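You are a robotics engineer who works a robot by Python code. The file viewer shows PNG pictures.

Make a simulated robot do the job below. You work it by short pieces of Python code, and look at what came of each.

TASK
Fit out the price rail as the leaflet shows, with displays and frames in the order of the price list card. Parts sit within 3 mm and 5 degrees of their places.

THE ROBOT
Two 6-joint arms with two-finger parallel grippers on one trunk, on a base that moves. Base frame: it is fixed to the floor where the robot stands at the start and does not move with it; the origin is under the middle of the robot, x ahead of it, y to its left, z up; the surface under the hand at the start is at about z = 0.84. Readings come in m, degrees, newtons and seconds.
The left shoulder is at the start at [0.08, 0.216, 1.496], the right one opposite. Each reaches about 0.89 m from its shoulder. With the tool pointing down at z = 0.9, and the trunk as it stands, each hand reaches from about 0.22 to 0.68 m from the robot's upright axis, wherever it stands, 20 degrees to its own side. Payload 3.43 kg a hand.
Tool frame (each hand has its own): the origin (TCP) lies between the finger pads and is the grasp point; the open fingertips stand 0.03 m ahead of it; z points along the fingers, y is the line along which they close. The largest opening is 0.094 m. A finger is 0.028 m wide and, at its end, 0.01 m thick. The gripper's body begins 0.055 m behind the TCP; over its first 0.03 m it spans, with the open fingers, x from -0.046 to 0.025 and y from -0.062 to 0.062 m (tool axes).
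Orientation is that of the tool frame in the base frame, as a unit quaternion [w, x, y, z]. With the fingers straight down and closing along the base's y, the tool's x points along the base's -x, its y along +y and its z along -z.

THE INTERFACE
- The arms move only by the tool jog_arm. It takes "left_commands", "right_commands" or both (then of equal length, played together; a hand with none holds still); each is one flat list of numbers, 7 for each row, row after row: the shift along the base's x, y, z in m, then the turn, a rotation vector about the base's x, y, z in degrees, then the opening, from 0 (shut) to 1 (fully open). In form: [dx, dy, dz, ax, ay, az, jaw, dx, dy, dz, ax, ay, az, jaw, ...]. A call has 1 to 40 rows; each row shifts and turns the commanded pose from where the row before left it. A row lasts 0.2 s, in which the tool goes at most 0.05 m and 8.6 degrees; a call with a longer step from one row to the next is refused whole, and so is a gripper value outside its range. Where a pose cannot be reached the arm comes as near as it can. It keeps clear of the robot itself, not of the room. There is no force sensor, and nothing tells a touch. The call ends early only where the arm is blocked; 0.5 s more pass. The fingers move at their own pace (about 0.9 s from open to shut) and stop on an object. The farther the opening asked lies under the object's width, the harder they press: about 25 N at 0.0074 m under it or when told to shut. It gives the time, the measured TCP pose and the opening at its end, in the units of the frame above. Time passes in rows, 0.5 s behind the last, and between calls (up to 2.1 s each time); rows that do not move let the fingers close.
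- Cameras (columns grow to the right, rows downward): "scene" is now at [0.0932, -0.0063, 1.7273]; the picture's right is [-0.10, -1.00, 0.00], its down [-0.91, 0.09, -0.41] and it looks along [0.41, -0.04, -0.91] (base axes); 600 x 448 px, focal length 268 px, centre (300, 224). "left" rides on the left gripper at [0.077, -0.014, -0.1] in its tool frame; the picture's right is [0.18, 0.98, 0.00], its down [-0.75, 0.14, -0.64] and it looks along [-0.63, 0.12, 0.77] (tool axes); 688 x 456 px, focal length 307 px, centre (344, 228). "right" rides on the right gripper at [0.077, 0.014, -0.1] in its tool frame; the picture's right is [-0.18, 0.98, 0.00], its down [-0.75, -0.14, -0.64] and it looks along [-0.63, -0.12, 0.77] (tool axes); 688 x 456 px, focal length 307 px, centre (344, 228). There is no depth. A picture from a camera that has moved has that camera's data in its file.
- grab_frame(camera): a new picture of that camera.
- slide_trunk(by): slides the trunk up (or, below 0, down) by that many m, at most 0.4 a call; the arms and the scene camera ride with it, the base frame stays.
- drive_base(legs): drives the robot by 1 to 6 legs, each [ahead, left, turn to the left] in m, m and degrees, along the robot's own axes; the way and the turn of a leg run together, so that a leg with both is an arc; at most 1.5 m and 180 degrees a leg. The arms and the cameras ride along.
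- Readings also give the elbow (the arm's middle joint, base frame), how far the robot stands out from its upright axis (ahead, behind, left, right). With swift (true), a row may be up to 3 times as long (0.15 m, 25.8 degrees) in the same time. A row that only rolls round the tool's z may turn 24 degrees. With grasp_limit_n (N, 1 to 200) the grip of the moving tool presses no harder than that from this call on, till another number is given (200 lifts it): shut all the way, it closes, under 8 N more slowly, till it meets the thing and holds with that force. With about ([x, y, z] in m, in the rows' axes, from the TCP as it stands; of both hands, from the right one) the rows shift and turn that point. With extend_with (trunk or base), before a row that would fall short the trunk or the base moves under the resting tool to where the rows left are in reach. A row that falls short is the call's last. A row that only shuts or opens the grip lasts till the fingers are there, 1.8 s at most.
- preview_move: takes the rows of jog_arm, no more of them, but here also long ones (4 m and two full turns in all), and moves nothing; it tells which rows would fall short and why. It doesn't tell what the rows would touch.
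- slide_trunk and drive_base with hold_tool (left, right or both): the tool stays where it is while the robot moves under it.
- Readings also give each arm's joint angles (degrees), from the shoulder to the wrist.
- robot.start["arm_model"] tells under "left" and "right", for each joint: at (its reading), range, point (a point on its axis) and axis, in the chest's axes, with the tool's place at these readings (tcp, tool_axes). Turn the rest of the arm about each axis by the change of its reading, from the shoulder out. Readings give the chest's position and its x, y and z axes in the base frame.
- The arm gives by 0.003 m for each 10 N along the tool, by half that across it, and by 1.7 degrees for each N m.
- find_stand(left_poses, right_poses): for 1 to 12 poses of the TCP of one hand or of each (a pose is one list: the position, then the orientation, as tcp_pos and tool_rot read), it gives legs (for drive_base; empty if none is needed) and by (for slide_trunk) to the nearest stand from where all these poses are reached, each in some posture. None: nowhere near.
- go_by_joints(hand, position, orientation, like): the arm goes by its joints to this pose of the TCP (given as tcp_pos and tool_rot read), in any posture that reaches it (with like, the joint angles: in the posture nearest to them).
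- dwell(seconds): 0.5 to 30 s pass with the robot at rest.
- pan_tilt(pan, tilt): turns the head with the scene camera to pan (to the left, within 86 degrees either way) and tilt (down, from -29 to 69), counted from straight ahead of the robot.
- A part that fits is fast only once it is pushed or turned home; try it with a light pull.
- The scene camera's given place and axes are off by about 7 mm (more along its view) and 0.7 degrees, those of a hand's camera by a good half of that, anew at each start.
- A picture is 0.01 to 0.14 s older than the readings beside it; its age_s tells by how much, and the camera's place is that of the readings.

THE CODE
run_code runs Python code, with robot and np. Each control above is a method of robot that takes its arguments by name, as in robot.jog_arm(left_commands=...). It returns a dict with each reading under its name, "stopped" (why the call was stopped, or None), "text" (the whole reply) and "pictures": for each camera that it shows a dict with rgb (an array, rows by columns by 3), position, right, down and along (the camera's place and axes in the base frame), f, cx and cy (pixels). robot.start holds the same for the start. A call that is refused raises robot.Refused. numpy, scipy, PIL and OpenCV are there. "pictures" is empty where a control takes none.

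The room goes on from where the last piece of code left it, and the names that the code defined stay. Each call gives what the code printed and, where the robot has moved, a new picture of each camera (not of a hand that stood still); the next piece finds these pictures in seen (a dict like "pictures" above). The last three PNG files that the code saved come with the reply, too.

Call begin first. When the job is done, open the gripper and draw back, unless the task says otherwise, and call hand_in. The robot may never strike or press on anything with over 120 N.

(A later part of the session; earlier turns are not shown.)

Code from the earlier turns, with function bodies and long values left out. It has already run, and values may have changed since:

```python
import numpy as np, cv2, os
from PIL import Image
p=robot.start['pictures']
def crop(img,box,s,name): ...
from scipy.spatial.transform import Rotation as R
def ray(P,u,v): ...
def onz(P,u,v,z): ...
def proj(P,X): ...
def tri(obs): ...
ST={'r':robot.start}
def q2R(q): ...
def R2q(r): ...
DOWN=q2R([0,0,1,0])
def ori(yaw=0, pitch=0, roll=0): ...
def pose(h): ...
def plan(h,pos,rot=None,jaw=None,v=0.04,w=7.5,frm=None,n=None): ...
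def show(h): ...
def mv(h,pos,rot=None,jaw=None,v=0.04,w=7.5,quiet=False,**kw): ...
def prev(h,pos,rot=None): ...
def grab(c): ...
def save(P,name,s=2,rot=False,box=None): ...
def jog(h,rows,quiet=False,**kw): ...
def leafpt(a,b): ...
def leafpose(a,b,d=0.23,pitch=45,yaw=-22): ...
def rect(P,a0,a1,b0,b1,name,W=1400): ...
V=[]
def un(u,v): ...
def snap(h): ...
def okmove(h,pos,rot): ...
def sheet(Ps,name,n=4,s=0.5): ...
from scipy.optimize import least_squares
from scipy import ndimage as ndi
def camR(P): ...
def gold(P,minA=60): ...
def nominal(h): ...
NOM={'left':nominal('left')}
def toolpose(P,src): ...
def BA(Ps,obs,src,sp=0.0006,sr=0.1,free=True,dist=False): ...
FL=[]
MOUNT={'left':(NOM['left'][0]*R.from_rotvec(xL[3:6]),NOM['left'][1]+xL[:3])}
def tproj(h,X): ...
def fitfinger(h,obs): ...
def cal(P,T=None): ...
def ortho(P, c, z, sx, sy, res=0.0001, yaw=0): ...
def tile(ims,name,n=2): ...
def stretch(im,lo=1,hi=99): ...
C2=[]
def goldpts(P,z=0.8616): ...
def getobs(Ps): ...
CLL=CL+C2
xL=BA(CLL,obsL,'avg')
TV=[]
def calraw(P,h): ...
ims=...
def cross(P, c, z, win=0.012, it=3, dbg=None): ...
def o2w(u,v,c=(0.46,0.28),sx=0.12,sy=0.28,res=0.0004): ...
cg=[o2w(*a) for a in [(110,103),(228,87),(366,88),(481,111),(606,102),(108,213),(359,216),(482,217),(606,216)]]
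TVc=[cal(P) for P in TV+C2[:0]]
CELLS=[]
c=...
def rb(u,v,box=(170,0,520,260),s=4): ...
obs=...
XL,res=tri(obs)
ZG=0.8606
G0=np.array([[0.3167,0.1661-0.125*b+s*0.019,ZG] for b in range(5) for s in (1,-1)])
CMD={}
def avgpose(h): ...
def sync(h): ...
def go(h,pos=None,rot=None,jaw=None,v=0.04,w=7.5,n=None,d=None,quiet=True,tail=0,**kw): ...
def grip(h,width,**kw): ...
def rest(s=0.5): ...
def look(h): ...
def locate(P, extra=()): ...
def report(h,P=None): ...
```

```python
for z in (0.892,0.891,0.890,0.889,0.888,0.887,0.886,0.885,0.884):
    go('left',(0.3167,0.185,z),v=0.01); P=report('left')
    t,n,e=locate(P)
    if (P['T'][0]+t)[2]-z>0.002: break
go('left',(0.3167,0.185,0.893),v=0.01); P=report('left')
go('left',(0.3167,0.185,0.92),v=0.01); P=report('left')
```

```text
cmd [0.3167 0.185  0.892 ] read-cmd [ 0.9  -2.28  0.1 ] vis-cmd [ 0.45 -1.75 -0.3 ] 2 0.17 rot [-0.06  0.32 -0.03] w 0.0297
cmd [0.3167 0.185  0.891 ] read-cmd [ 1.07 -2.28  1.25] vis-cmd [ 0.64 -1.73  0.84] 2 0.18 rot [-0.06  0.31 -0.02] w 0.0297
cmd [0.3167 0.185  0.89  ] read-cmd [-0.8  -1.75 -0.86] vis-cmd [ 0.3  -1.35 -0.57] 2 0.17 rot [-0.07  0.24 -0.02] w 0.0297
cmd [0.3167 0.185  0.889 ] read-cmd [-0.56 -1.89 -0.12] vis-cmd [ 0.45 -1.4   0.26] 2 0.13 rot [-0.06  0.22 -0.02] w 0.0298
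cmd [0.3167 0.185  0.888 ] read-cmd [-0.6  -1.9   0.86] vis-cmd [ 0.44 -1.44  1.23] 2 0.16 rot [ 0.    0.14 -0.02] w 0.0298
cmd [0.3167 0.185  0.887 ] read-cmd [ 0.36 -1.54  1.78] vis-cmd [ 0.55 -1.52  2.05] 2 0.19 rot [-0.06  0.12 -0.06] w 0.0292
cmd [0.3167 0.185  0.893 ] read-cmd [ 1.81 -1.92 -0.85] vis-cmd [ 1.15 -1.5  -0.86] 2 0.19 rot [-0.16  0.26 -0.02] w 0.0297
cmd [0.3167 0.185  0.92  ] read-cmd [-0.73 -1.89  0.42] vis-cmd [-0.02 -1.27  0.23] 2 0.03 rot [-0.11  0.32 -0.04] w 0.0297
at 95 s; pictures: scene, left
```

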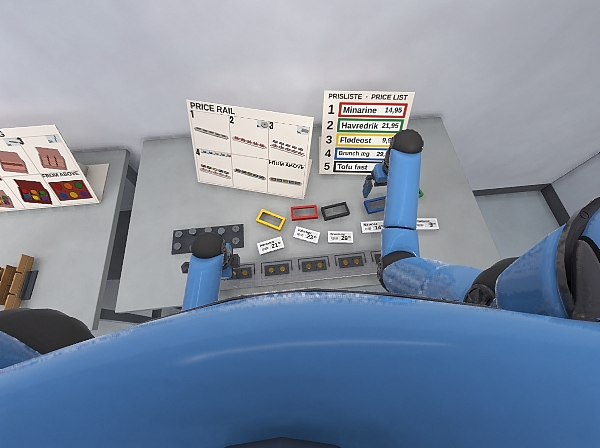

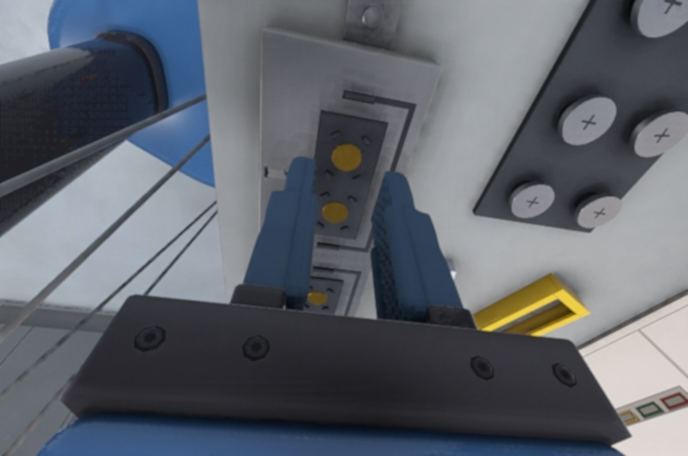

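```python
def shifted(P,t):
    Q=dict(P);Q['position']=P['position']+t;Q['T']=(P['T'][0]+t,P['T'][1]);return Q
def gripmask(P):
    if '_m' in P: return P['_m']
    h=P['h'];w=P['w'];m=np.zeros((456,688),np.uint8)
    for s in (-1,1):
        for (z0,z1,t0,t1,hw) in ((0.029,0.008,0.011,0.012,0.0145),(0.012,-0.06,0.017,0.024,0.016)):
            pts=[[x,s*(w/2+y),z] for x in(-hw,hw) for z,t in((z0,t0),(z1,t1)) for y in (-0.001,t)]
            cv2.fillConvexPoly(m,cv2.convexHull(tproj(h,np.array(pts)).astype(np.int32)),1)
    poly=np.array([(20,456),(30,350),(90,262),(150,268),(150,289),(580,320),(640,430),(640,456)])
    if h=='right': poly=np.array([(668,456),(668,350),(650,255),(590,230),(570,255),(90,305),(40,410),(30,456)])
    cv2.fillPoly(m,[poly.astype(np.int32)],1)
    P['_m']=cv2.dilate(m,np.ones((5,5),np.uint8)); return P['_m']
def chan(P,kind):
    key='_c'+kind
    if key not in P:
        im=np.asarray(P['rgb']).astype(np.float32); r,g,b=im[...,0],im[...,1],im[...,2]
        P[key]={'g':im.mean(-1),'red':r-(g+b)/2,'green':g-(r+b)/2,'blue':b-(r+g)/2,'yellow':(r+g)/2-b,'black':-im.mean(-1)}[kind]
    return P[key]
def measure(P,X,N,pol,search=0.002,kind='g',thr=6,half=0.0,mask=None):
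    # X model points, N in-plane normals; pol=+1: brighter along +N; half>0: dark line of this half width
    s=np.arange(-search-half-0.0008,search+half+0.00081,0.0001)
    Q=X[:,None,:]+N[:,None,:]*s[None,:,None]; uv=proj(P,Q.reshape(-1,3)).reshape(len(X),len(s),2)
    dep=(X-P['position'])@P['along']
    ok=(uv[...,0].min(1)>2)&(uv[...,0].max(1)<686)&(uv[...,1].min(1)>2)&(uv[...,1].max(1)<454)&(dep>0.03)
    uvf=(uv-0.5).astype(np.float32)
    M=gripmask(P) if mask is None else (gripmask(P)|mask)
    ok&=cv2.remap(M,uvf[...,0],uvf[...,1],cv2.INTER_NEAREST).max(1)==0
    g=cv2.remap(chan(P,kind),uvf[...,0],uvf[...,1],cv2.INTER_CUBIC)
    d=ndi.gaussian_filter1d(g,3,axis=1,order=1)*pol*15
    if half>0:
        k=int(round(half/0.0001)); d=(np.roll(d,-k,1)-np.roll(d,k,1))/2
    d[:,np.abs(s)>search]=-1e3
    j=d.argmax(1); i=np.arange(len(X)); st=d[i,j]
    ok&=(st>thr)&(np.abs(s[j])<search-0.00015)
    a,b,c=d[i,np.maximum(j-1,0)],st,d[i,np.minimum(j+1,len(s)-1)]
    off=s[j]+0.0001*np.clip(0.5*(a-c)/np.minimum(a-2*b+c,-1e-6),-1,1)
    return off,ok,st
def seg(a,b,step=0.002):
    a=np.array(a,float);b=np.array(b,float);n=max(2,int(np.linalg.norm(b-a)/step)+1); return a+(b-a)*np.linspace(0,1,n)[:,None]
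BAY=np.array([[0.3167,0.1661-0.125*b] for b in range(5)])
Ls=[]
for P in CLL:
    Q=cal(P);t,n,e=locate(Q)
    if n>=2: Ls.append(shifted(Q,t))
def fitline(Ps,a,b,N,pol,half=0,bays=(0,1),search=0.003,kind='g'):
    N=np.array(N,float);rows=[];rhs=[]
    for P in Ps:
        for bi in bays:
            X=seg(a,b)+[*BAY[bi],0]
            off,ok,st=measure(P,X,np.tile(N,(len(X),1)),pol,search,kind,half=half)
            if ok.sum()<4: continue
            c=X[ok].mean(0)-P['position']; sl=(c@N)/c[2]
            if np.linalg.norm(c)>0.3: continue
            rows.append([1,-sl]);rhs.append(np.median(off[ok]))
    A=np.array(rows);y=np.array(rhs);s=least_squares(lambda x:(A@x-y)/0.0001,[0,0],loss='soft_l1',x_scale=0.001)
    print('offset, dz (mm)',s.x*1000,'n',len(y),'rms',np.std(A@s.x-y)*1000)
    return A,y
z=0.8583
fitline(Ls,(0.0255,-0.04,z),(0.0255,0.04,z),(1,0,0),1,0.0015)
fitline(Ls,(0.012,0.0492,z),(0.022,0.0492,z),(0,1,0),1,0.0015)
fitline(Ls,(0.012,-0.0492,z),(0.022,-0.0492,z),(0,-1,0),1,0.0015)
z=0.8603
for a,b,N in [((0.017,-0.035,z),(0.017,0.035,z),(1,0,0)),((-0.017,-0.035,z),(-0.017,0.035,z),(-1,0,0)),((-0.014,0.0395,z),(0.014,0.0395,z),(0,1,0)),((-0.014,-0.0395,z),(0.014,-0.0395,z),(0,-1,0))]:
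    A,y=fitline(Ls,a,b,N,1)
    o=np.argsort(A[:,1]);print(np.round(A[o,1],2));print(np.round(y[o]*1000,2))
```

```text
offset, dz (mm) [ 2.2092 -1.4873] n 34 rms 0.07158405392012657
offset, dz (mm) [ 1.3685 -1.1843] n 27 rms 0.07465629653998357
offset, dz (mm) [ 1.3092 -1.176 ] n 24 rms 0.08816432335161369
offset, dz (mm) [ 0.7736 -2.0842] n 34 rms 0.1344945428439678
[-0.12 -0.12  0.01  0.02  0.02  0.03  0.16  0.16  0.2   0.2   0.24  0.24  0.3   0.3   0.33  0.33  0.33  0.33  0.38  0.38  0.38  0.38  0.39  0.39
  0.39  0.39  0.41  0.41  0.41  0.41  0.49  0.49  0.96  0.96]
[ 1.56  1.24  0.55  0.68  0.6   0.49  0.5   0.62  0.23  0.4   0.15  0.35  0.09  0.2   0.06 -0.04  0.13  0.2   0.   -0.16 -0.05  0.06 -0.06  0.02
 -0.06 -0.16 -0.11  0.03 -0.01 -0.09 -0.31 -0.2  -1.24 -1.21]
offset, dz (mm) [ 0.6435 -3.0647] n 33 rms 0.13818780703232428
[-0.62 -0.24 -0.24 -0.22 -0.22 -0.21 -0.21 -0.21 -0.21 -0.21 -0.21 -0.21 -0.21 -0.2  -0.2  -0.18 -0.18 -0.11 -0.11  0.    0.    0.01  0.01  0.02
  0.02  0.03  0.03  0.17  0.17  0.19  0.29  0.3   0.3 ]
[ 2.71  1.55  1.51  1.25  1.34  1.35  1.31  1.28  1.46  1.25  1.24  1.25  1.19  1.32  1.27  1.18  1.17  0.94  0.85  0.42  0.56  0.42  0.54  0.35
  0.44  0.33  0.3   0.26  0.31  0.34  0.02 -0.24 -0.13]
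offset, dz (mm) [ 1.3984 -2.265 ] n 24 rms 0.2049381479026931
[-0.51 -0.5  -0.48 -0.44 -0.36 -0.14 -0.12 -0.07 -0.07 -0.06 -0.04  0.13  0.16  0.32  0.4   0.53  0.57  0.61  0.61  0.65  0.75  0.82  0.84  1.04]
[ 2.79  2.8   2.71  2.45  2.29  1.64  1.72  1.26  1.13  1.15  1.07  0.94  0.76  0.82  0.33  0.27 -0.01  0.07 -0.   -0.08 -0.27 -0.44 -0.37 -0.68]
offset, dz (mm) [ 1.1999 -1.8121] n 25 rms 0.29497810552258547
[-0.41 -0.38 -0.23 -0.21 -0.18 -0.17 -0.16 -0.15  0.11  0.17  0.21  0.21  0.23  0.26  0.43  0.47  0.48  0.5   0.62  0.67  0.85  0.92  0.96  1.18
  2.4 ]
[ 2.47  2.22  1.83  1.71  1.63  1.5   1.54  1.45  0.77  0.77  0.55  0.57  0.6   0.57  0.5   0.39  0.36  0.28 -0.08 -0.08 -0.54 -0.38 -0.62 -0.62
 -2.  ]
at 95 s; pictures: none, as the robot has not moved
```

```python
ZR=0.8571
UX=[];UN=[]
for b in BAY:
    for a_,b_,N in (((0.0276,-0.046,ZR),(0.0276,0.046,ZR),(1,0,0)),((0.012,0.05055,ZR),(0.024,0.05055,ZR),(0,1,0)),((0.012,-0.05055,ZR),(0.024,-0.05055,ZR),(0,-1,0))):
        X=seg(a_,b_,0.003 if N[0] else 0.0015)+[*b,0];UX.append(X);UN.append(np.tile(N,(len(X),1)))
UX=np.vstack(UX);UN=np.vstack(UN).astype(float)
def goldobs(P):
    obs=[]
    for c,rad,ev,uv in goldpts(P,ZG):
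        if abs(rad-0.008)<0.0004 and ev[0]>0.0076 and ev[1]<0.0085 and ev[1]-ev[0]<0.0005:
            k=np.argmin(np.linalg.norm(G0-c,axis=1))
            if np.linalg.norm(G0[k]-c)<0.012: obs.append((G0[k],uv))
    return obs
def locate(P,usegold=True,mask=None,verbose=False):
    obs=goldobs(P) if usegold else []
    GX=np.array([o[0] for o in obs]).reshape(-1,3);GU=np.array([o[1] for o in obs]).reshape(-1,2)
    t=np.zeros(3)
    for search in (0.003,0.001):
        Q=shifted(P,t); near=np.linalg.norm(UX-Q['position'],axis=1)<0.27
        X=UX[near];N=UN[near]
        if len(X)==0: return None,0,0
        off,ok,st=measure(Q,X,N,1,search,half=0.0015,thr=5,mask=mask)
        X=X[ok];N=N[ok];D=X+N*off[ok,None]-Q['position'];D=D/-D[:,2:]
        if len(X)+len(obs)==0: return None,0,0
        def f(tt):
            o=P['position']+tt; hit=o+D*(o[2]-ZR)
            return np.concatenate([((hit-X)*N).sum(1)/0.00025,((proj(P,GX-tt)-GU).ravel()/0.12 if len(obs) else []),tt/np.array([0.002,0.002,0.0005])])
        s=least_squares(f,t,x_scale=0.001,loss='soft_l1'); t=s.x
    if verbose: print('  nx',int((N[:,0]!=0).sum()),'ny',int((N[:,1]!=0).sum()),'gold',len(obs),'sd',np.round(np.sqrt(np.diag(np.linalg.inv(s.jac.T@s.jac)))*1000,2))
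    return t,(int((N[:,0]!=0).sum()),int((N[:,1]!=0).sum()),len(obs)),(np.median(np.abs(s.fun[:len(X)]))*0.25 if len(X) else 0)
for Q in C2+[P['raw']]:
    Q=cal(Q); print(np.round(locate(Q)[0]*1000,2),np.round(locate(Q,False)[0]*1000,2),locate(Q)[1:])
ZC=0.860
CMD['left']=(CMD['left'][0]+[0.0003,-0.0016,0],R.from_rotvec([-0.08,0.28,-0.03],degrees=True)*CMD['left'][1])
c=CELLS[5]
go('left',(c[0],c[1],0.92),ori(-90),jaw=0.038/0.094)
for z in (0.92,0.90):
    go('left',(c[0],c[1],z),v=0.01)
    P=look('left');dbg=[]
    X,mx,sp=cross(P,c,ZC,dbg=dbg);print(X,mx,sp,'rel',(X-P['T'][0])*1000,'read-cmd',(P['T'][0]-CMD['left'][0])*1000,(P['T'][1]*CMD['left'][1].inv()).as_rotvec(degrees=True))
Image.fromarray(dbg[0]).resize((900,450)).save('a.png')
```

```text
Traceback (most recent call last):
  File "code23", line 32, in <module>
    for Q in C2+[P['raw']]:
                 ~^^^^^^^
KeyError: 'raw'
at 95 s; pictures: none, as the robot has not moved
```

```python
for Q in C2+[snap('left')]:
    Q=cal(Q); print(np.round(locate(Q)[0]*1000,2),np.round(locate(Q,False)[0]*1000,2),locate(Q)[1:])
ZC=0.860
CMD['left']=(CMD['left'][0]+[0.0003,-0.0016,0],R.from_rotvec([-0.08,0.28,-0.03],degrees=True)*CMD['left'][1])
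c=CELLS[5]
go('left',(c[0],c[1],0.92),ori(-90),jaw=0.038/0.094)
for z in (0.92,0.90):
    go('left',(c[0],c[1],z),v=0.01)
    P=look('left');dbg=[]
    X,mx,sp=cross(P,c,ZC,dbg=dbg);print(X,mx,sp,'rel',(X-P['T'][0])*1000,'read-cmd',(P['T'][0]-CMD['left'][0])*1000,(P['T'][1]*CMD['left'][1].inv()).as_rotvec(degrees=True))
Image.fromarray(dbg[0]).resize((900,450)).save('a.png')
```

```text
[ 0.53 -0.48 -0.36] [ 0.59 -0.5  -0.44] ((56, 22, 3), np.float64(0.028405482441595797))
[ 0.1  -0.6   0.52] [ 0.28 -0.65  0.4 ] ((53, 27, 2), np.float64(0.04452547365133702))
[-0.26 -0.68 -0.83] [-0.49 -0.07 -0.33] ((54, 18, 2), np.float64(0.028034743075500135))
[-0.66  0.16  0.18] [-0.65  0.09  0.14] ((49, 18, 3), np.float64(0.030009591155413795))
[-0.46 -0.15  0.02] [-0.43 -0.09 -0.01] ((23, 9, 2), np.float64(0.03621098915262966))
[ 0.72  0.4  -0.52] [ 0.69  0.39 -0.52] ((20, 27, 2), np.float64(0.04956250774956761))
[0.4352 0.3773 0.86  ] 0.24132708 0.0023575788592342826 rel [  1.4795  -0.7158 -59.7355] read-cmd [-1.717   0.652  -0.2645] [ 0.0924 -0.2145 -0.012 ]
[0.4359 0.3761 0.86  ] 0.3710349 0.002279745809402602 rel [  0.4971  -1.1107 -39.474 ] read-cmd [-0.0795 -0.1108 -0.526 ] [ 0.0562 -0.1777 -0.0107]
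at 98 s; pictures: scene, left, a.png
```

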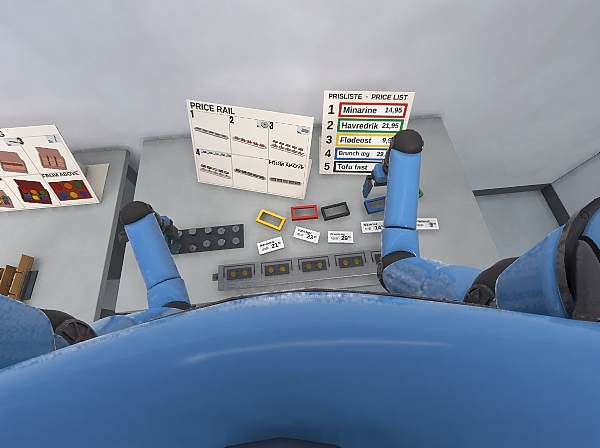

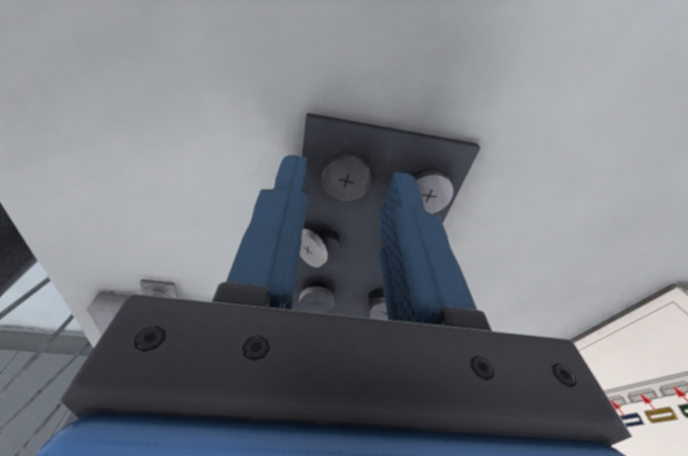

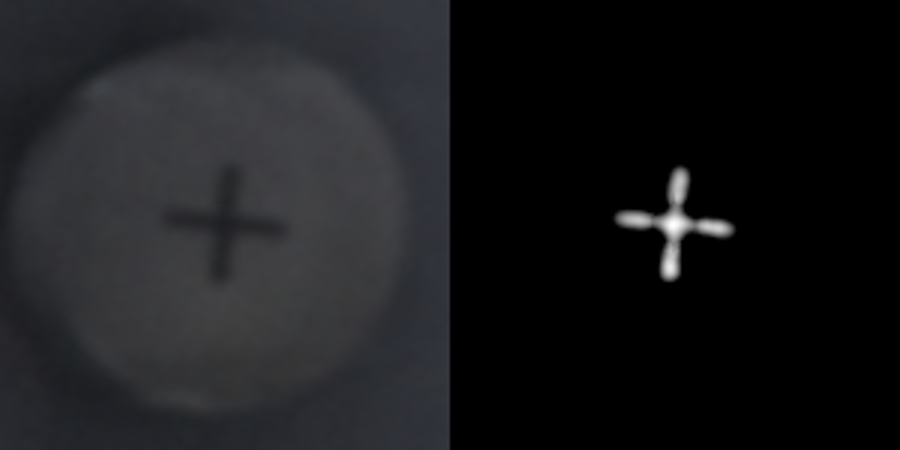

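```python
go('left',d=(0.0005,-0.001,0),jaw=0.033/0.094,tail=2)
go('left',d=(0,0,-0.015),v=0.005)
P0=look('left');X,mx,sp=cross(P0,c,ZC);print('rel',(X-P0['T'][0])*1000,P0['T'][0])
print(grip('left',0)); 
P1=look('left');X,mx,sp=cross(P1,c,ZC);print('rel',(X-P1['T'][0])*1000,P1['T'][0])
go('left',d=(0,0,0.03),v=0.01)
P2=look('left');print(P2['w'])
tile([cv2.resize(np.asarray(Q['rgb'])[130:260,280:420],None,fx=3.4,fy=3.4,interpolation=cv2.INTER_CUBIC) for Q in (P0,P1,P2)],'a.png',3)
```

```text
rel [  0.496    0.9925 -23.8492] [0.4348 0.3767 0.8838]
0.0232
rel [ -0.2298   0.6754 -23.6435] [0.435  0.3768 0.8836]
0.0232
at 102 s; pictures: scene, left, a.png
```

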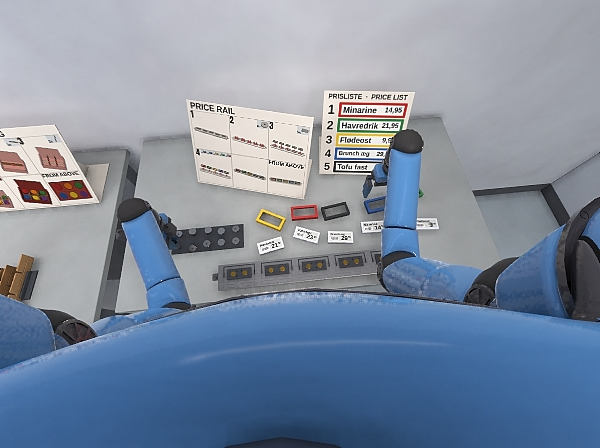

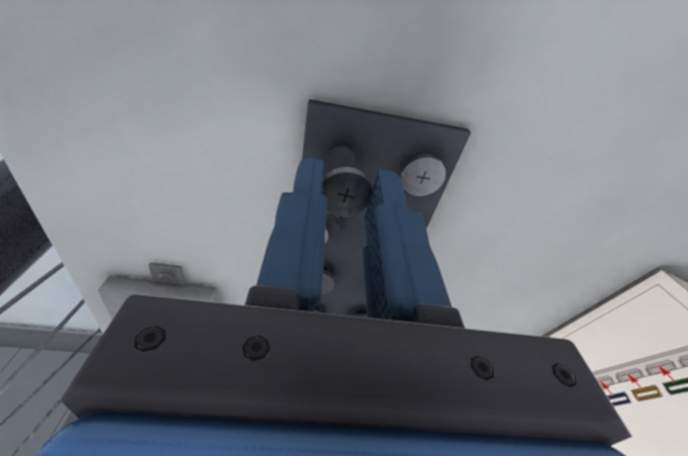

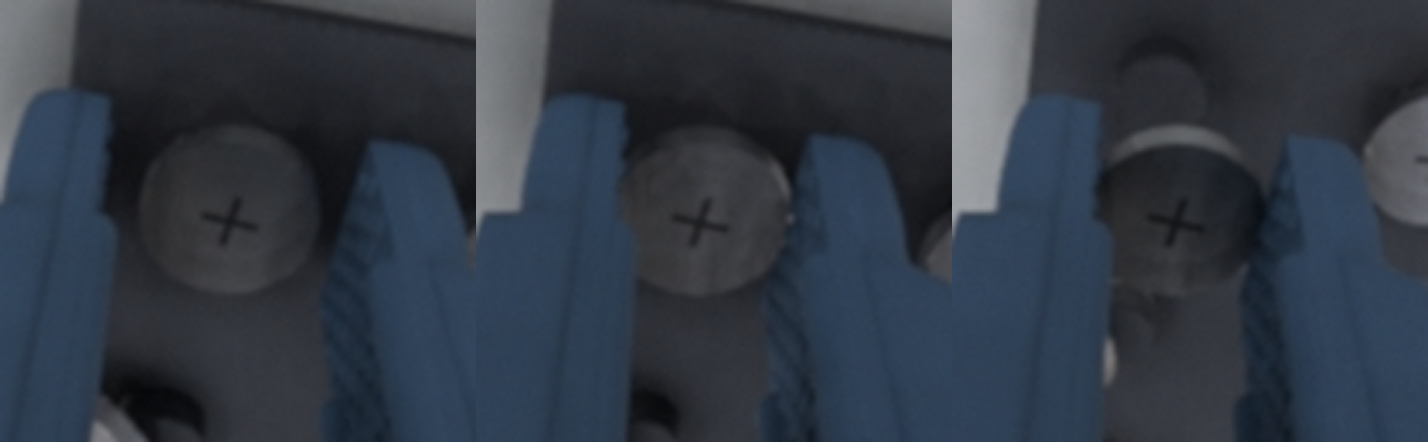

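```python
def inhand(P,zt,x0=0.0):
    # plus mark of the held cell in the tool frame, top at tool z = zt
    Q=cal(P['raw'],(np.zeros(3),DOWN)); X,mx,sp=cross(Q,(-x0,0),-zt)
    return DOWN.inv().apply(X),mx,sp
def servo(h,off,target,tol=0.0003,maxit=5,loc=None,gain=1.0,ztol=0.001):
    # bring the tool point off (tool frame) to target
    for i in range(maxit+1):
        P=look(h); t,n,e=(loc or locate)(P); pt=P['T'][0]+t+P['T'][1].apply(off); err=np.array(target)-pt
        print('  err',np.round(err*1000,2),n,'rot',np.round((P['T'][1]*CMD[h][1].inv()).as_rotvec(degrees=True),2))
        if (np.hypot(*err[:2])<tol and abs(err[2])<ztol) or i==maxit: break
        assert np.linalg.norm(err)<0.008
        go(h,d=err*gain,v=0.01)
    return shifted(P,t),err
off,mx,sp=inhand(P2,0.0237);print(off,mx,sp)
k=1; tg=G0[k]
go('left',(tg[0],tg[1],0.915))
go('left',(tg[0],tg[1],0.895),v=0.01)
P,err=servo('left',off,tg+[0,0,0.005+0.006])
print(inhand(P,0.0237))
save(P,'a.png',5,False,(230,70,470,280))
```

```text
[ 0.0006 -0.0004  0.0237] 0.48145038 0.0021480366214027967
  err [ 0.01 -1.17  1.46] (18, 17, 1) rot [ 0.04 -0.12 -0.02]
  err [-0.14 -0.06 -0.52] (19, 16, 1) rot [ 0.03 -0.22 -0.06]
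(array([ 0.0014, -0.0017,  0.0237]), np.float32(0.18572184), np.float64(0.0029502362335604216))
at 106 s; pictures: scene, left, a.png
```

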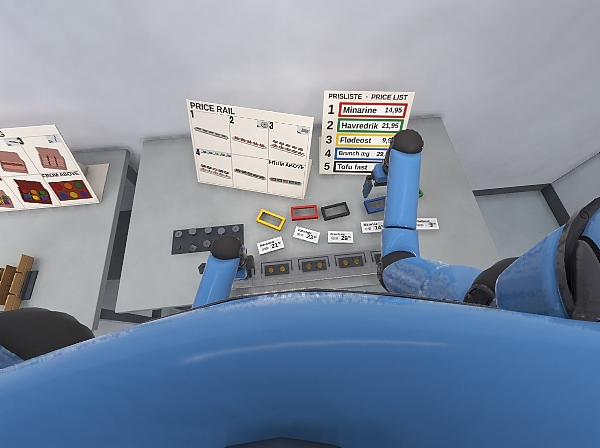

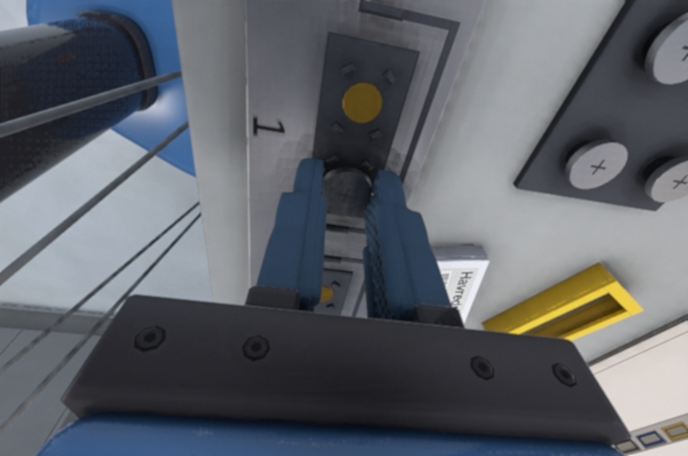

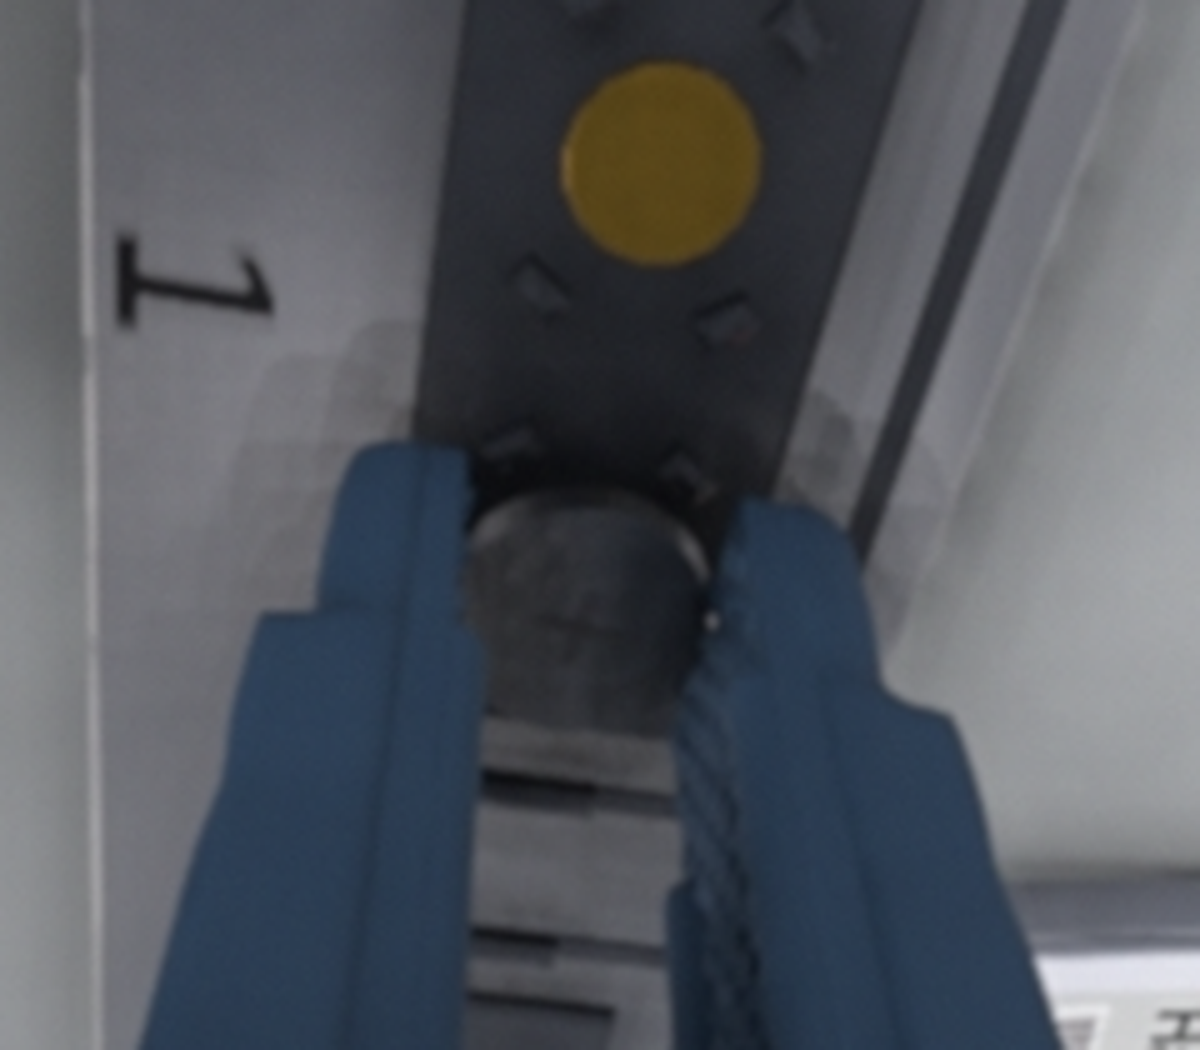

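```python
def where(h,off,target,loc=None):
    P=look(h); t,n,e=(loc or locate)(P); pt=P['T'][0]+t+P['T'][1].apply(off)
    print('  at',np.round((pt-target)*1000,2),'tcp-cmd',np.round((P['T'][0]+t-CMD[h][0])*1000,2),n,'rot',np.round((P['T'][1]*CMD[h][1].inv()).as_rotvec(degrees=True),2),'w',P['w'])
    return shifted(P,t),pt-target
Ps=[]
for dz in (-0.0025,-0.002,-0.002,-0.002):
    go('left',d=(0,0,dz),v=0.002)
    P,e=where('left',off,tg+[0,0,0.005]);Ps.append(P)
tile([cv2.resize(stretch(np.asarray(Q['rgb'])[130:250,280:420]),None,fx=5,fy=5,interpolation=cv2.INTER_CUBIC) for Q in Ps],'a.png',2)
```

```text
at [0.3  0.15 3.97] tcp-cmd [ 0.63  0.69 -0.69] (18, 17, 1) rot [ 0.07 -0.13 -0.  ] w 0.0232
  at [-0.08  0.15  1.95] tcp-cmd [ 0.23  0.69 -0.72] (18, 15, 1) rot [ 0.05 -0.17  0.01] w 0.0232
  at [-0.15  0.17  0.55] tcp-cmd [ 0.16  0.7  -0.11] (17, 16, 1) rot [ 0.1  -0.17 -0.04] w 0.0232
  at [0.04 0.06 0.62] tcp-cmd [0.3  0.56 1.96] (17, 16, 1) rot [ 0.15 -0.28 -0.03] w 0.0232
at 108 s; pictures: scene, left, a.png
```

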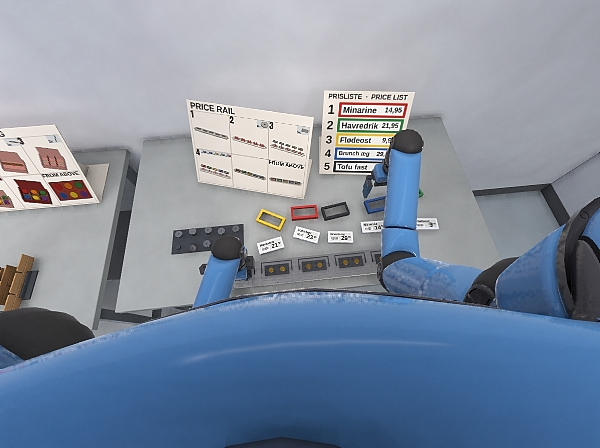

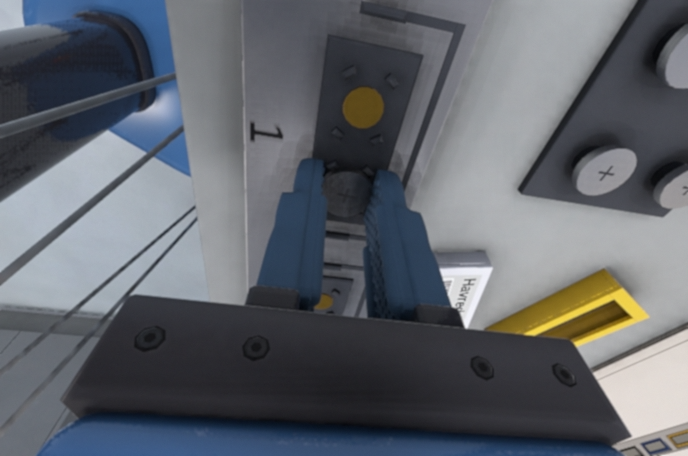

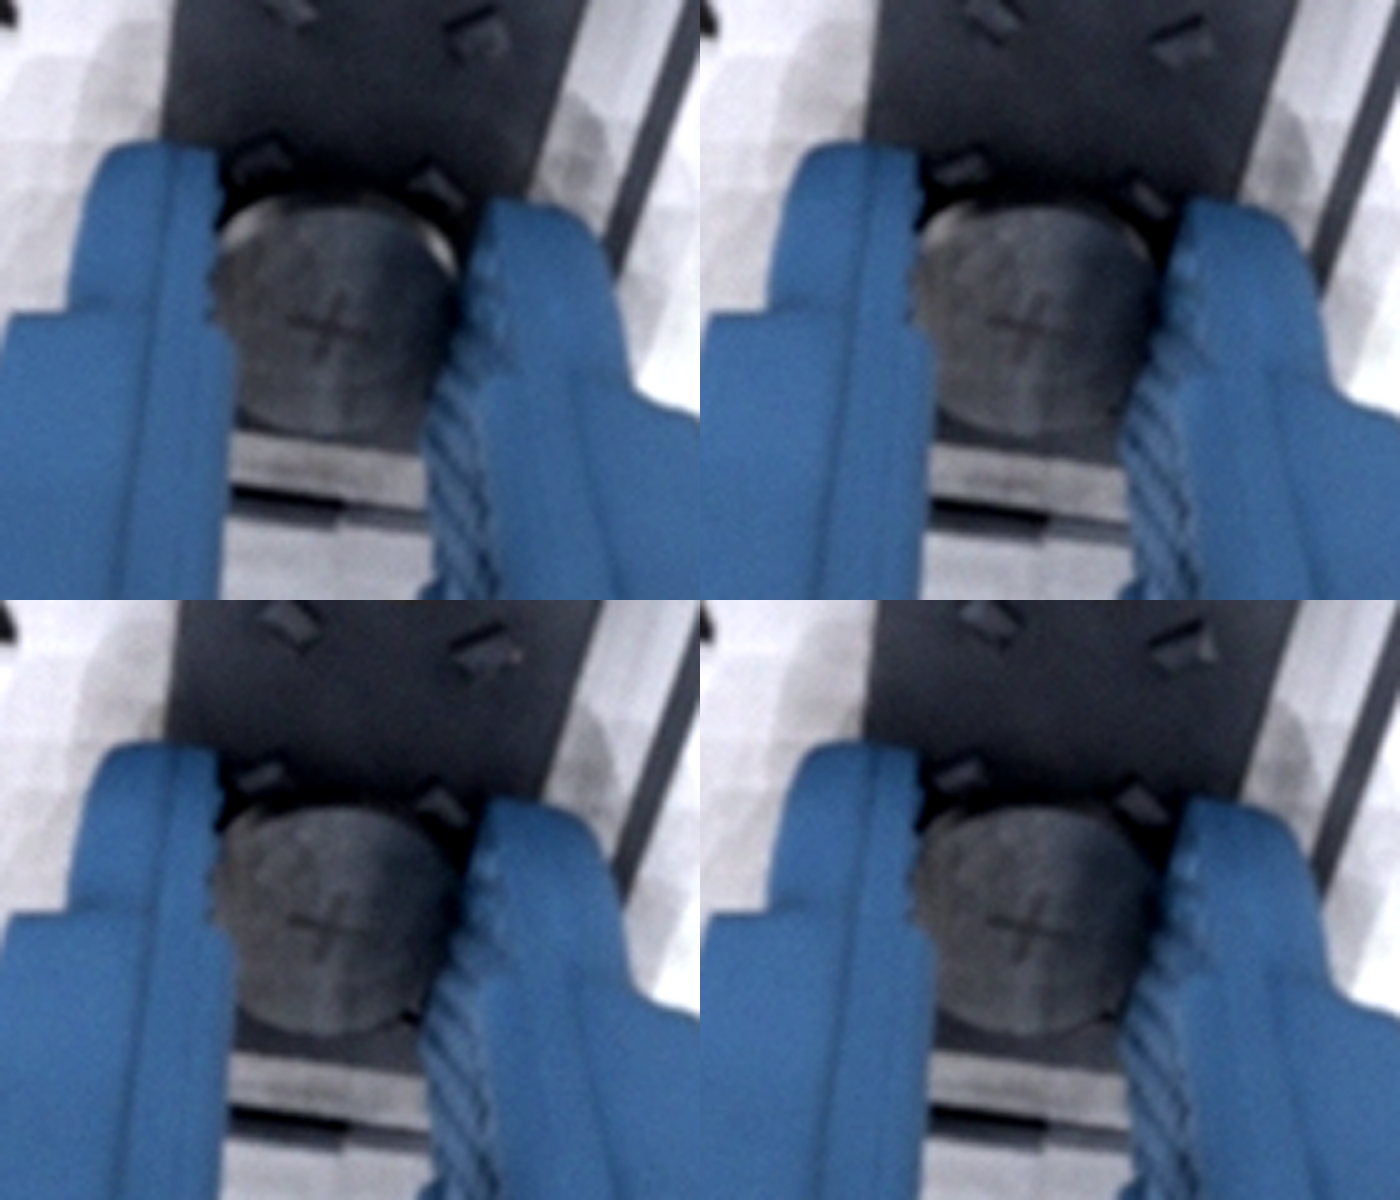

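```python
go('left',d=(0,0,0.002),v=0.002)
print(grip('left',0.032))
go('left',d=(0,0,0.012),v=0.005)
P=look('left');t,n,e=locate(P);Pa=shifted(P,t);dbg=[]
X,mx,sp=cross(Pa,tg,ZG+0.005,dbg=dbg);print('cell',(X-tg)*1000,mx,sp)
print(grip('left',0.0))
tip=np.array([0,0,0.029])
P,e=where('left',tip,tg)
for dz in (-0.005,-0.002,-0.002,-0.002,-0.002):
    go('left',d=(0,0,dz),v=0.002)
    P,e=where('left',tip,tg)
go('left',d=(0,0,0.02),v=0.005)
print(grip('left',0.034))
P=look('left');t,n,e=locate(P);Pb=shifted(P,t)
X,mx,sp=cross(Pb,tg,ZG+0.005,dbg=dbg);print('cell',(X-tg)*1000,mx,sp)
tile([stretch(ortho(Q,tg,ZG+0.005,0.05,0.05,0.00008)) for Q in (Pa,Pb)],'a.png')
```

```text
0.0322
cell [ 0.5033 -0.0376  5.    ] 0.24467981 0.0023281909308388725
0.0001
  at [ 0.1  -0.43 11.33] tcp-cmd [ 0.12  0.65 -1.04] (22, 9, 1) rot [0.18 0.05 0.02] w 0.0001
  at [ 0.39 -0.49  6.64] tcp-cmd [ 0.46  0.6  -0.72] (21, 9, 1) rot [0.15 0.15 0.01] w 0.0001
  at [ 0.25 -0.48  5.65] tcp-cmd [0.24 0.59 0.28] (21, 9, 1) rot [0.19 0.01 0.01] w 0.0001
  at [ 0.31 -0.52  5.64] tcp-cmd [0.29 0.56 2.28] (21, 9, 1) rot [ 0.17 -0.02 -0.01] w 0.0001
  at [ 0.31 -0.53  5.62] tcp-cmd [0.26 0.57 4.26] (21, 9, 1) rot [ 0.13 -0.08  0.  ] w 0.0001
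  at [ 0.34 -0.55  5.72] tcp-cmd [0.32 0.57 6.35] (21, 9, 1) rot [ 0.1  -0.01  0.02] w 0.0001
0.0342
cell [0.1331 0.2086 5.    ] 0.20314297 0.002456691784650297
at 117 s; pictures: scene, left, a.png
```

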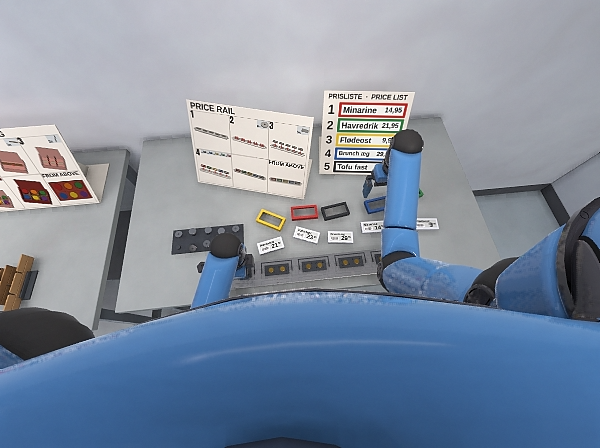

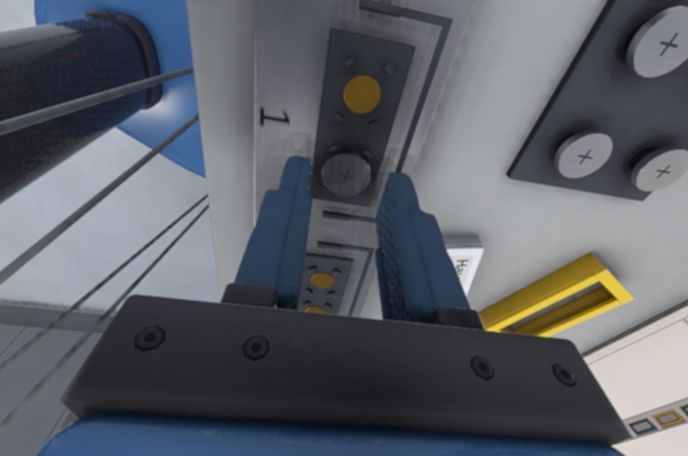

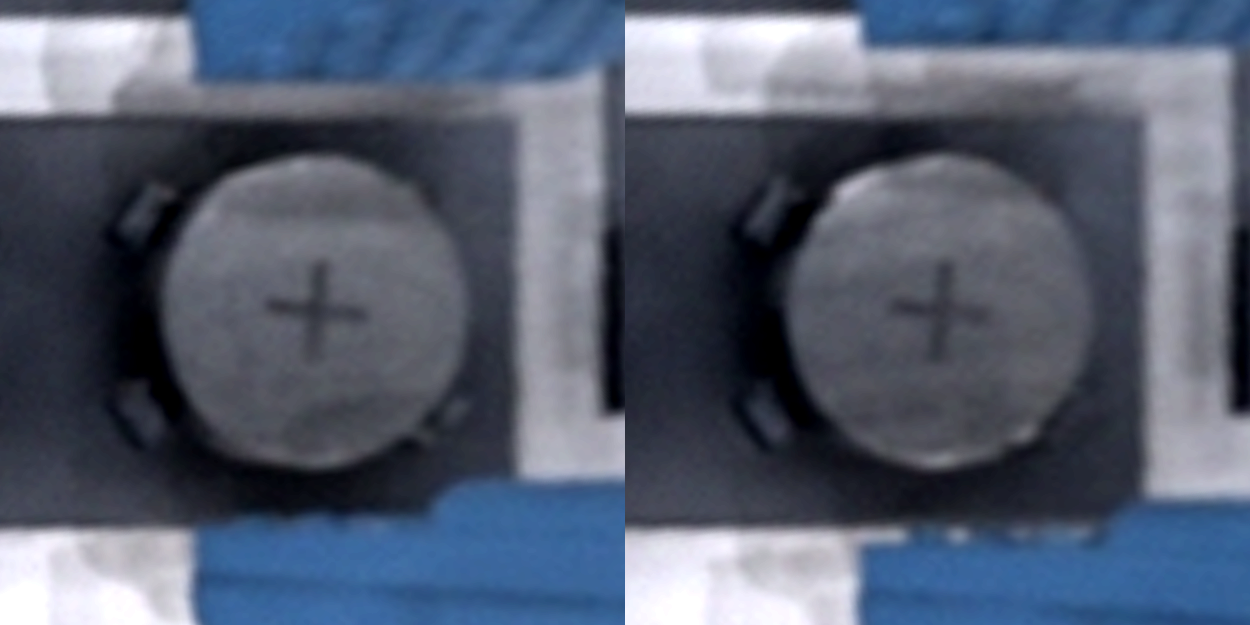

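```python
P,e=where('left',tip,tg)
go('left',d=(-e[0],-e[1],0.002-e[2]),v=0.005)
P,e=where('left',tip,tg)
print(grip('left',0.0,grasp_limit_n=2)); rest(1.0); print(ST['r']['left_width'])
P,e=where('left',tip,tg);Ps=[P]
for i in range(3):
    go('left',d=(0,0,0.002),v=0.002)
    P,e=where('left',tip,tg);Ps.append(P)
    X,mx,sp=cross(P,tg,ZG+0.005);print('cell',(X-tg)*1000,mx,sp)
tile([cv2.resize(stretch(np.asarray(Q['rgb'])[130:250,280:420]),None,fx=5,fy=5,interpolation=cv2.INTER_CUBIC) for Q in Ps],'a.png',2)
```

```text
at [ 0.06 -0.59 17.79] tcp-cmd [ 0.11  0.49 -1.57] (35, 23, 2) rot [ 0.17  0.13 -0.04] w 0.0342
  at [ 0.48 -0.65  3.15] tcp-cmd [ 0.57 -0.19 -0.43] (27, 23, 2) rot [0.24 0.09 0.05] w 0.0342
0.0236
0.0238
  at [ 0.34 -0.64  3.03] tcp-cmd [ 0.43 -0.18 -0.54] (18, 16, 1) rot [0.25 0.08 0.05] w 0.0238
  at [ 0.32 -0.61  4.67] tcp-cmd [ 0.42 -0.12 -0.91] (18, 17, 1) rot [0.19 0.11 0.03] w 0.0239
cell [-1.2628 -0.1914  5.    ] 0.22733998 0.0025026237917449034
  at [ 0.58 -0.83  6.83] tcp-cmd [ 0.59 -0.36 -0.74] (21, 9, 1) rot [ 0.23 -0.06 -0.03] w 0.0056
cell [ 2.4473 -3.2517  5.    ] 0.36667058 0.0036314065849799753
  at [ 0.24 -0.85  8.46] tcp-cmd [ 0.26 -0.39 -1.12] (22, 9, 1) rot [ 0.23 -0.06  0.  ] w 0.0
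cell [-0.5385 -2.5721  5.    ] 0.13158752 0.0036201707637381693
at 127 s; pictures: scene, left, a.png
```

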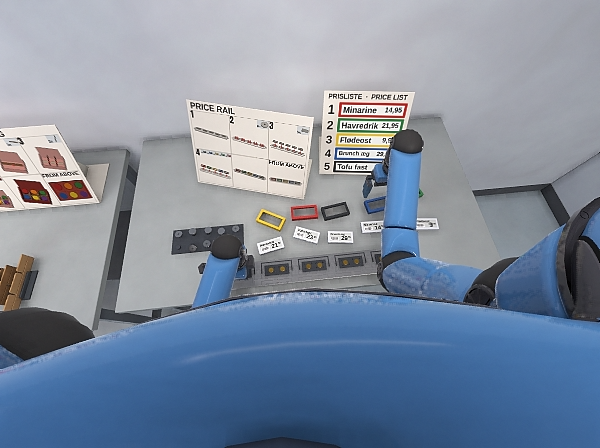

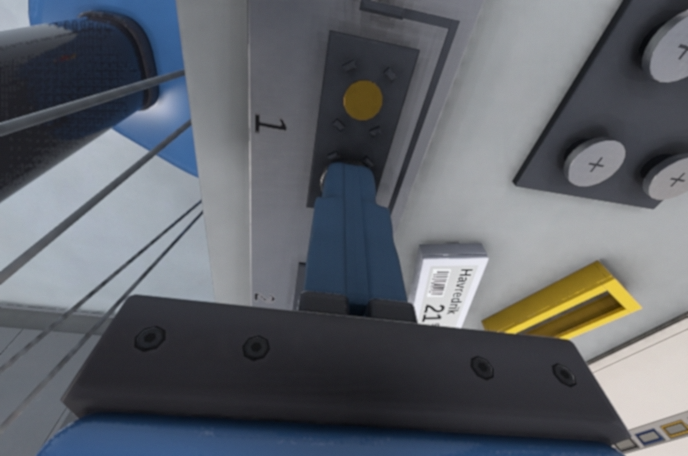

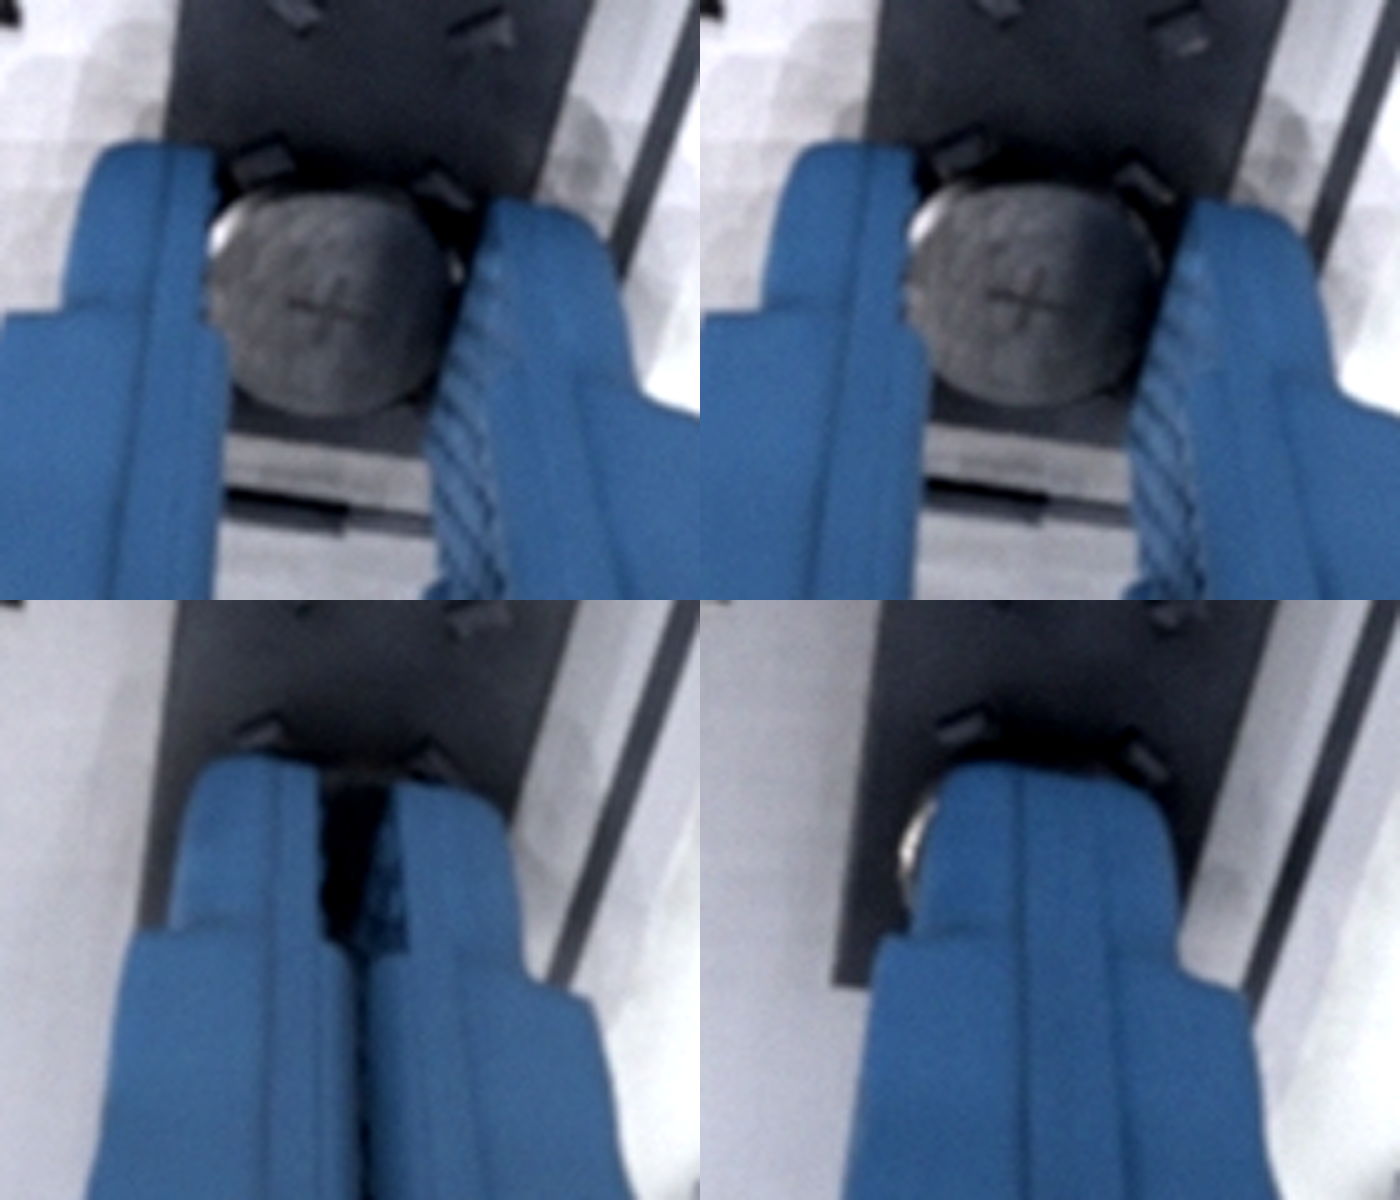

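```python
go('left',d=(0,0,0.012),v=0.006,jaw=0.0)
print(grip('left',0.033,grasp_limit_n=200))
YAW=-90
def pickcell(c):
    h='left'
    z0=CMD[h][0][2]
    if z0<0.915: go(h,d=(0,0,0.918-z0),v=0.015)
    go(h,(c[0],c[1],0.918),ori(YAW),jaw=0.033/0.094)
    go(h,(c[0],c[1],0.898),v=0.01)
    for i in range(3):
        P=look(h);X,mx,sp=cross(P,c,ZC);rel=X-P['T'][0]
        print('  hover rel',np.round(rel*1000,2),round(float(mx),2),round(sp*1000,2))
        assert np.linalg.norm(X[:2]-c[:2])<0.005 and 0.0018<sp<0.003
        if np.hypot(*rel[:2])<0.0008: break
        go(h,d=(rel[0],rel[1],0))
    go(h,d=(rel[0]*0.5,rel[1]*0.5,rel[2]+0.0254),v=0.005)
    P0=look(h);X,mx,sp=cross(P0,c,ZC);rel=X-P0['T'][0];print('  low rel',np.round(rel*1000,2))
    if -rel[2]>0.0262:
        go(h,d=(0,0,rel[2]+0.025));P0=look(h);X,mx,sp=cross(P0,c,ZC);rel=X-P0['T'][0];print('  low rel',np.round(rel*1000,2))
    w=grip(h,0); P1=look(h)
    zt=(P0['T'][0][2]+P1['T'][0][2])/2-ZC
    go(h,d=(0,0,0.033),v=0.01)
    P2=look(h); cand=[inhand(Q,zt) for Q in (P1,P2)]
    print('  w',w,P2['w'],'zt',round(zt*1000,2),[(np.round(a*1000,2),round(float(b),2),round(s*1000,2)) for a,b,s in cand])
    assert 0.022<P2['w']<0.0245
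    good=[a for a,b,s in cand if b>0.2 and 0.0018<s<0.0027 and abs(a[1]+0.0003)<0.0008]
    return good[-1],P2
def placecell(k,off):
    h='left';tg=G0[k];top=tg+[0,0,0.0055]
    o=CMD[h][1].apply(off)
    go(h,(tg[0]-o[0],tg[1]-o[1],0.918))
    go(h,top-o+[0,0,0.007],v=0.01)
    P,err=servo(h,off,top+[0,0,0.006],tol=0.0004,ztol=0.0015)
    go(h,d=(err[0],err[1],err[2]-0.0025),v=0.002)
    P,e=where(h,off,top)
    if np.hypot(*e[:2])>0.0005:
        P,err=servo(h,off,top+[0,0,0.0035],tol=0.0004,ztol=0.0015); e=-err+[0,0,0.0035]
    go(h,d=(0,0,-e[2]-0.002),v=0.002)
    P,e=where(h,off,top)
    assert e[2]<0.0012,'not down'
    go(h,d=(0,0,0.0015));grip(h,0.032)
    go(h,d=(0,0,0.011),v=0.005)
    return P
def presscell(k):
    h='left';tg=G0[k]
    grip(h,0.0)
    P,e=where(h,tip,tg)
    go(h,d=(-e[0],-e[1],-(e[2]-0.0056)-0.006),v=0.003,tail=1)
    P,e=where(h,tip,tg)
    assert e[2]<0.0063,'cell high'
    go(h,d=(0,0,0.012),v=0.005);grip(h,0.033)
    P,e=where(h,tip,tg)
    go(h,d=(-e[0],-e[1],0.002-e[2]),v=0.005)
    w0=grip(h,0.0,grasp_limit_n=2); 
    go(h,d=(0,0,0.008),v=0.002,tail=2); w1=ST['r']['left_width']
    print('  pull test: width',w0,'->',w1,'FAST' if (w0>0.022 and w1<0.015) else 'NOT FAST')
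    assert w0>0.022 and w1<0.015
    go(h,d=(0,0,0.02),v=0.01,jaw=0.033/0.094,grasp_limit_n=200,tail=2)
    P=look(h);P=shifted(P,locate(P)[0]);X,mx,sp=cross(P,tg,ZG+0.0055);print('  cell',k,np.round((X-tg)*1000,2),round(float(mx),2))
    return P
off,P2=pickcell(CELLS[0])
P=placecell(0,off)
P=presscell(0)
```

```text
0.0329
  hover rel [ -0.52  -0.18 -36.78] 0.33 2.31
  low rel [  0.21   0.37 -25.79]
  w 0.023 0.023 zt 26.08 [(array([ 0.03, -0.5 , 26.08]), 0.32, np.float64(2.14)), (array([-0.03, -0.48, 26.08]), 0.49, np.float64(2.16))]
  err [-0.18  0.14  0.21] (6, 26, 0) rot [ 0.08 -0.05  0.04]
  at [ 0.35 -0.23  3.89] tcp-cmd [ 0.48 -0.42 -0.81] (6, 17, 0) rot [ 0.11 -0.12  0.05] w 0.023
  at [-0.23  0.04  0.06] tcp-cmd [-0.04 -0.14  1.25] (5, 17, 0) rot [ 0.09  0.   -0.02] w 0.023
  at [ 0.46  0.19 14.16] tcp-cmd [ 0.2  -0.02  0.27] (10, 9, 0) rot [0.07 0.08 0.04] w 0.0
  at [ 0.02 -0.08  5.64] tcp-cmd [ 0.11 -0.16  6.31] (8, 9, 0) rot [ 0.17 -0.13  0.1 ] w 0.0
  at [-0.85  0.19 11.04] tcp-cmd [-0.63  0.16 -0.3 ] (7, 27, 0) rot [ 0.09  0.11 -0.05] w 0.0328
  pull test: width 0.0239 -> 0.0061 FAST
  cell 0 [0.16 0.41 5.5 ] 0.25
at 151 s; pictures: scene, left
```

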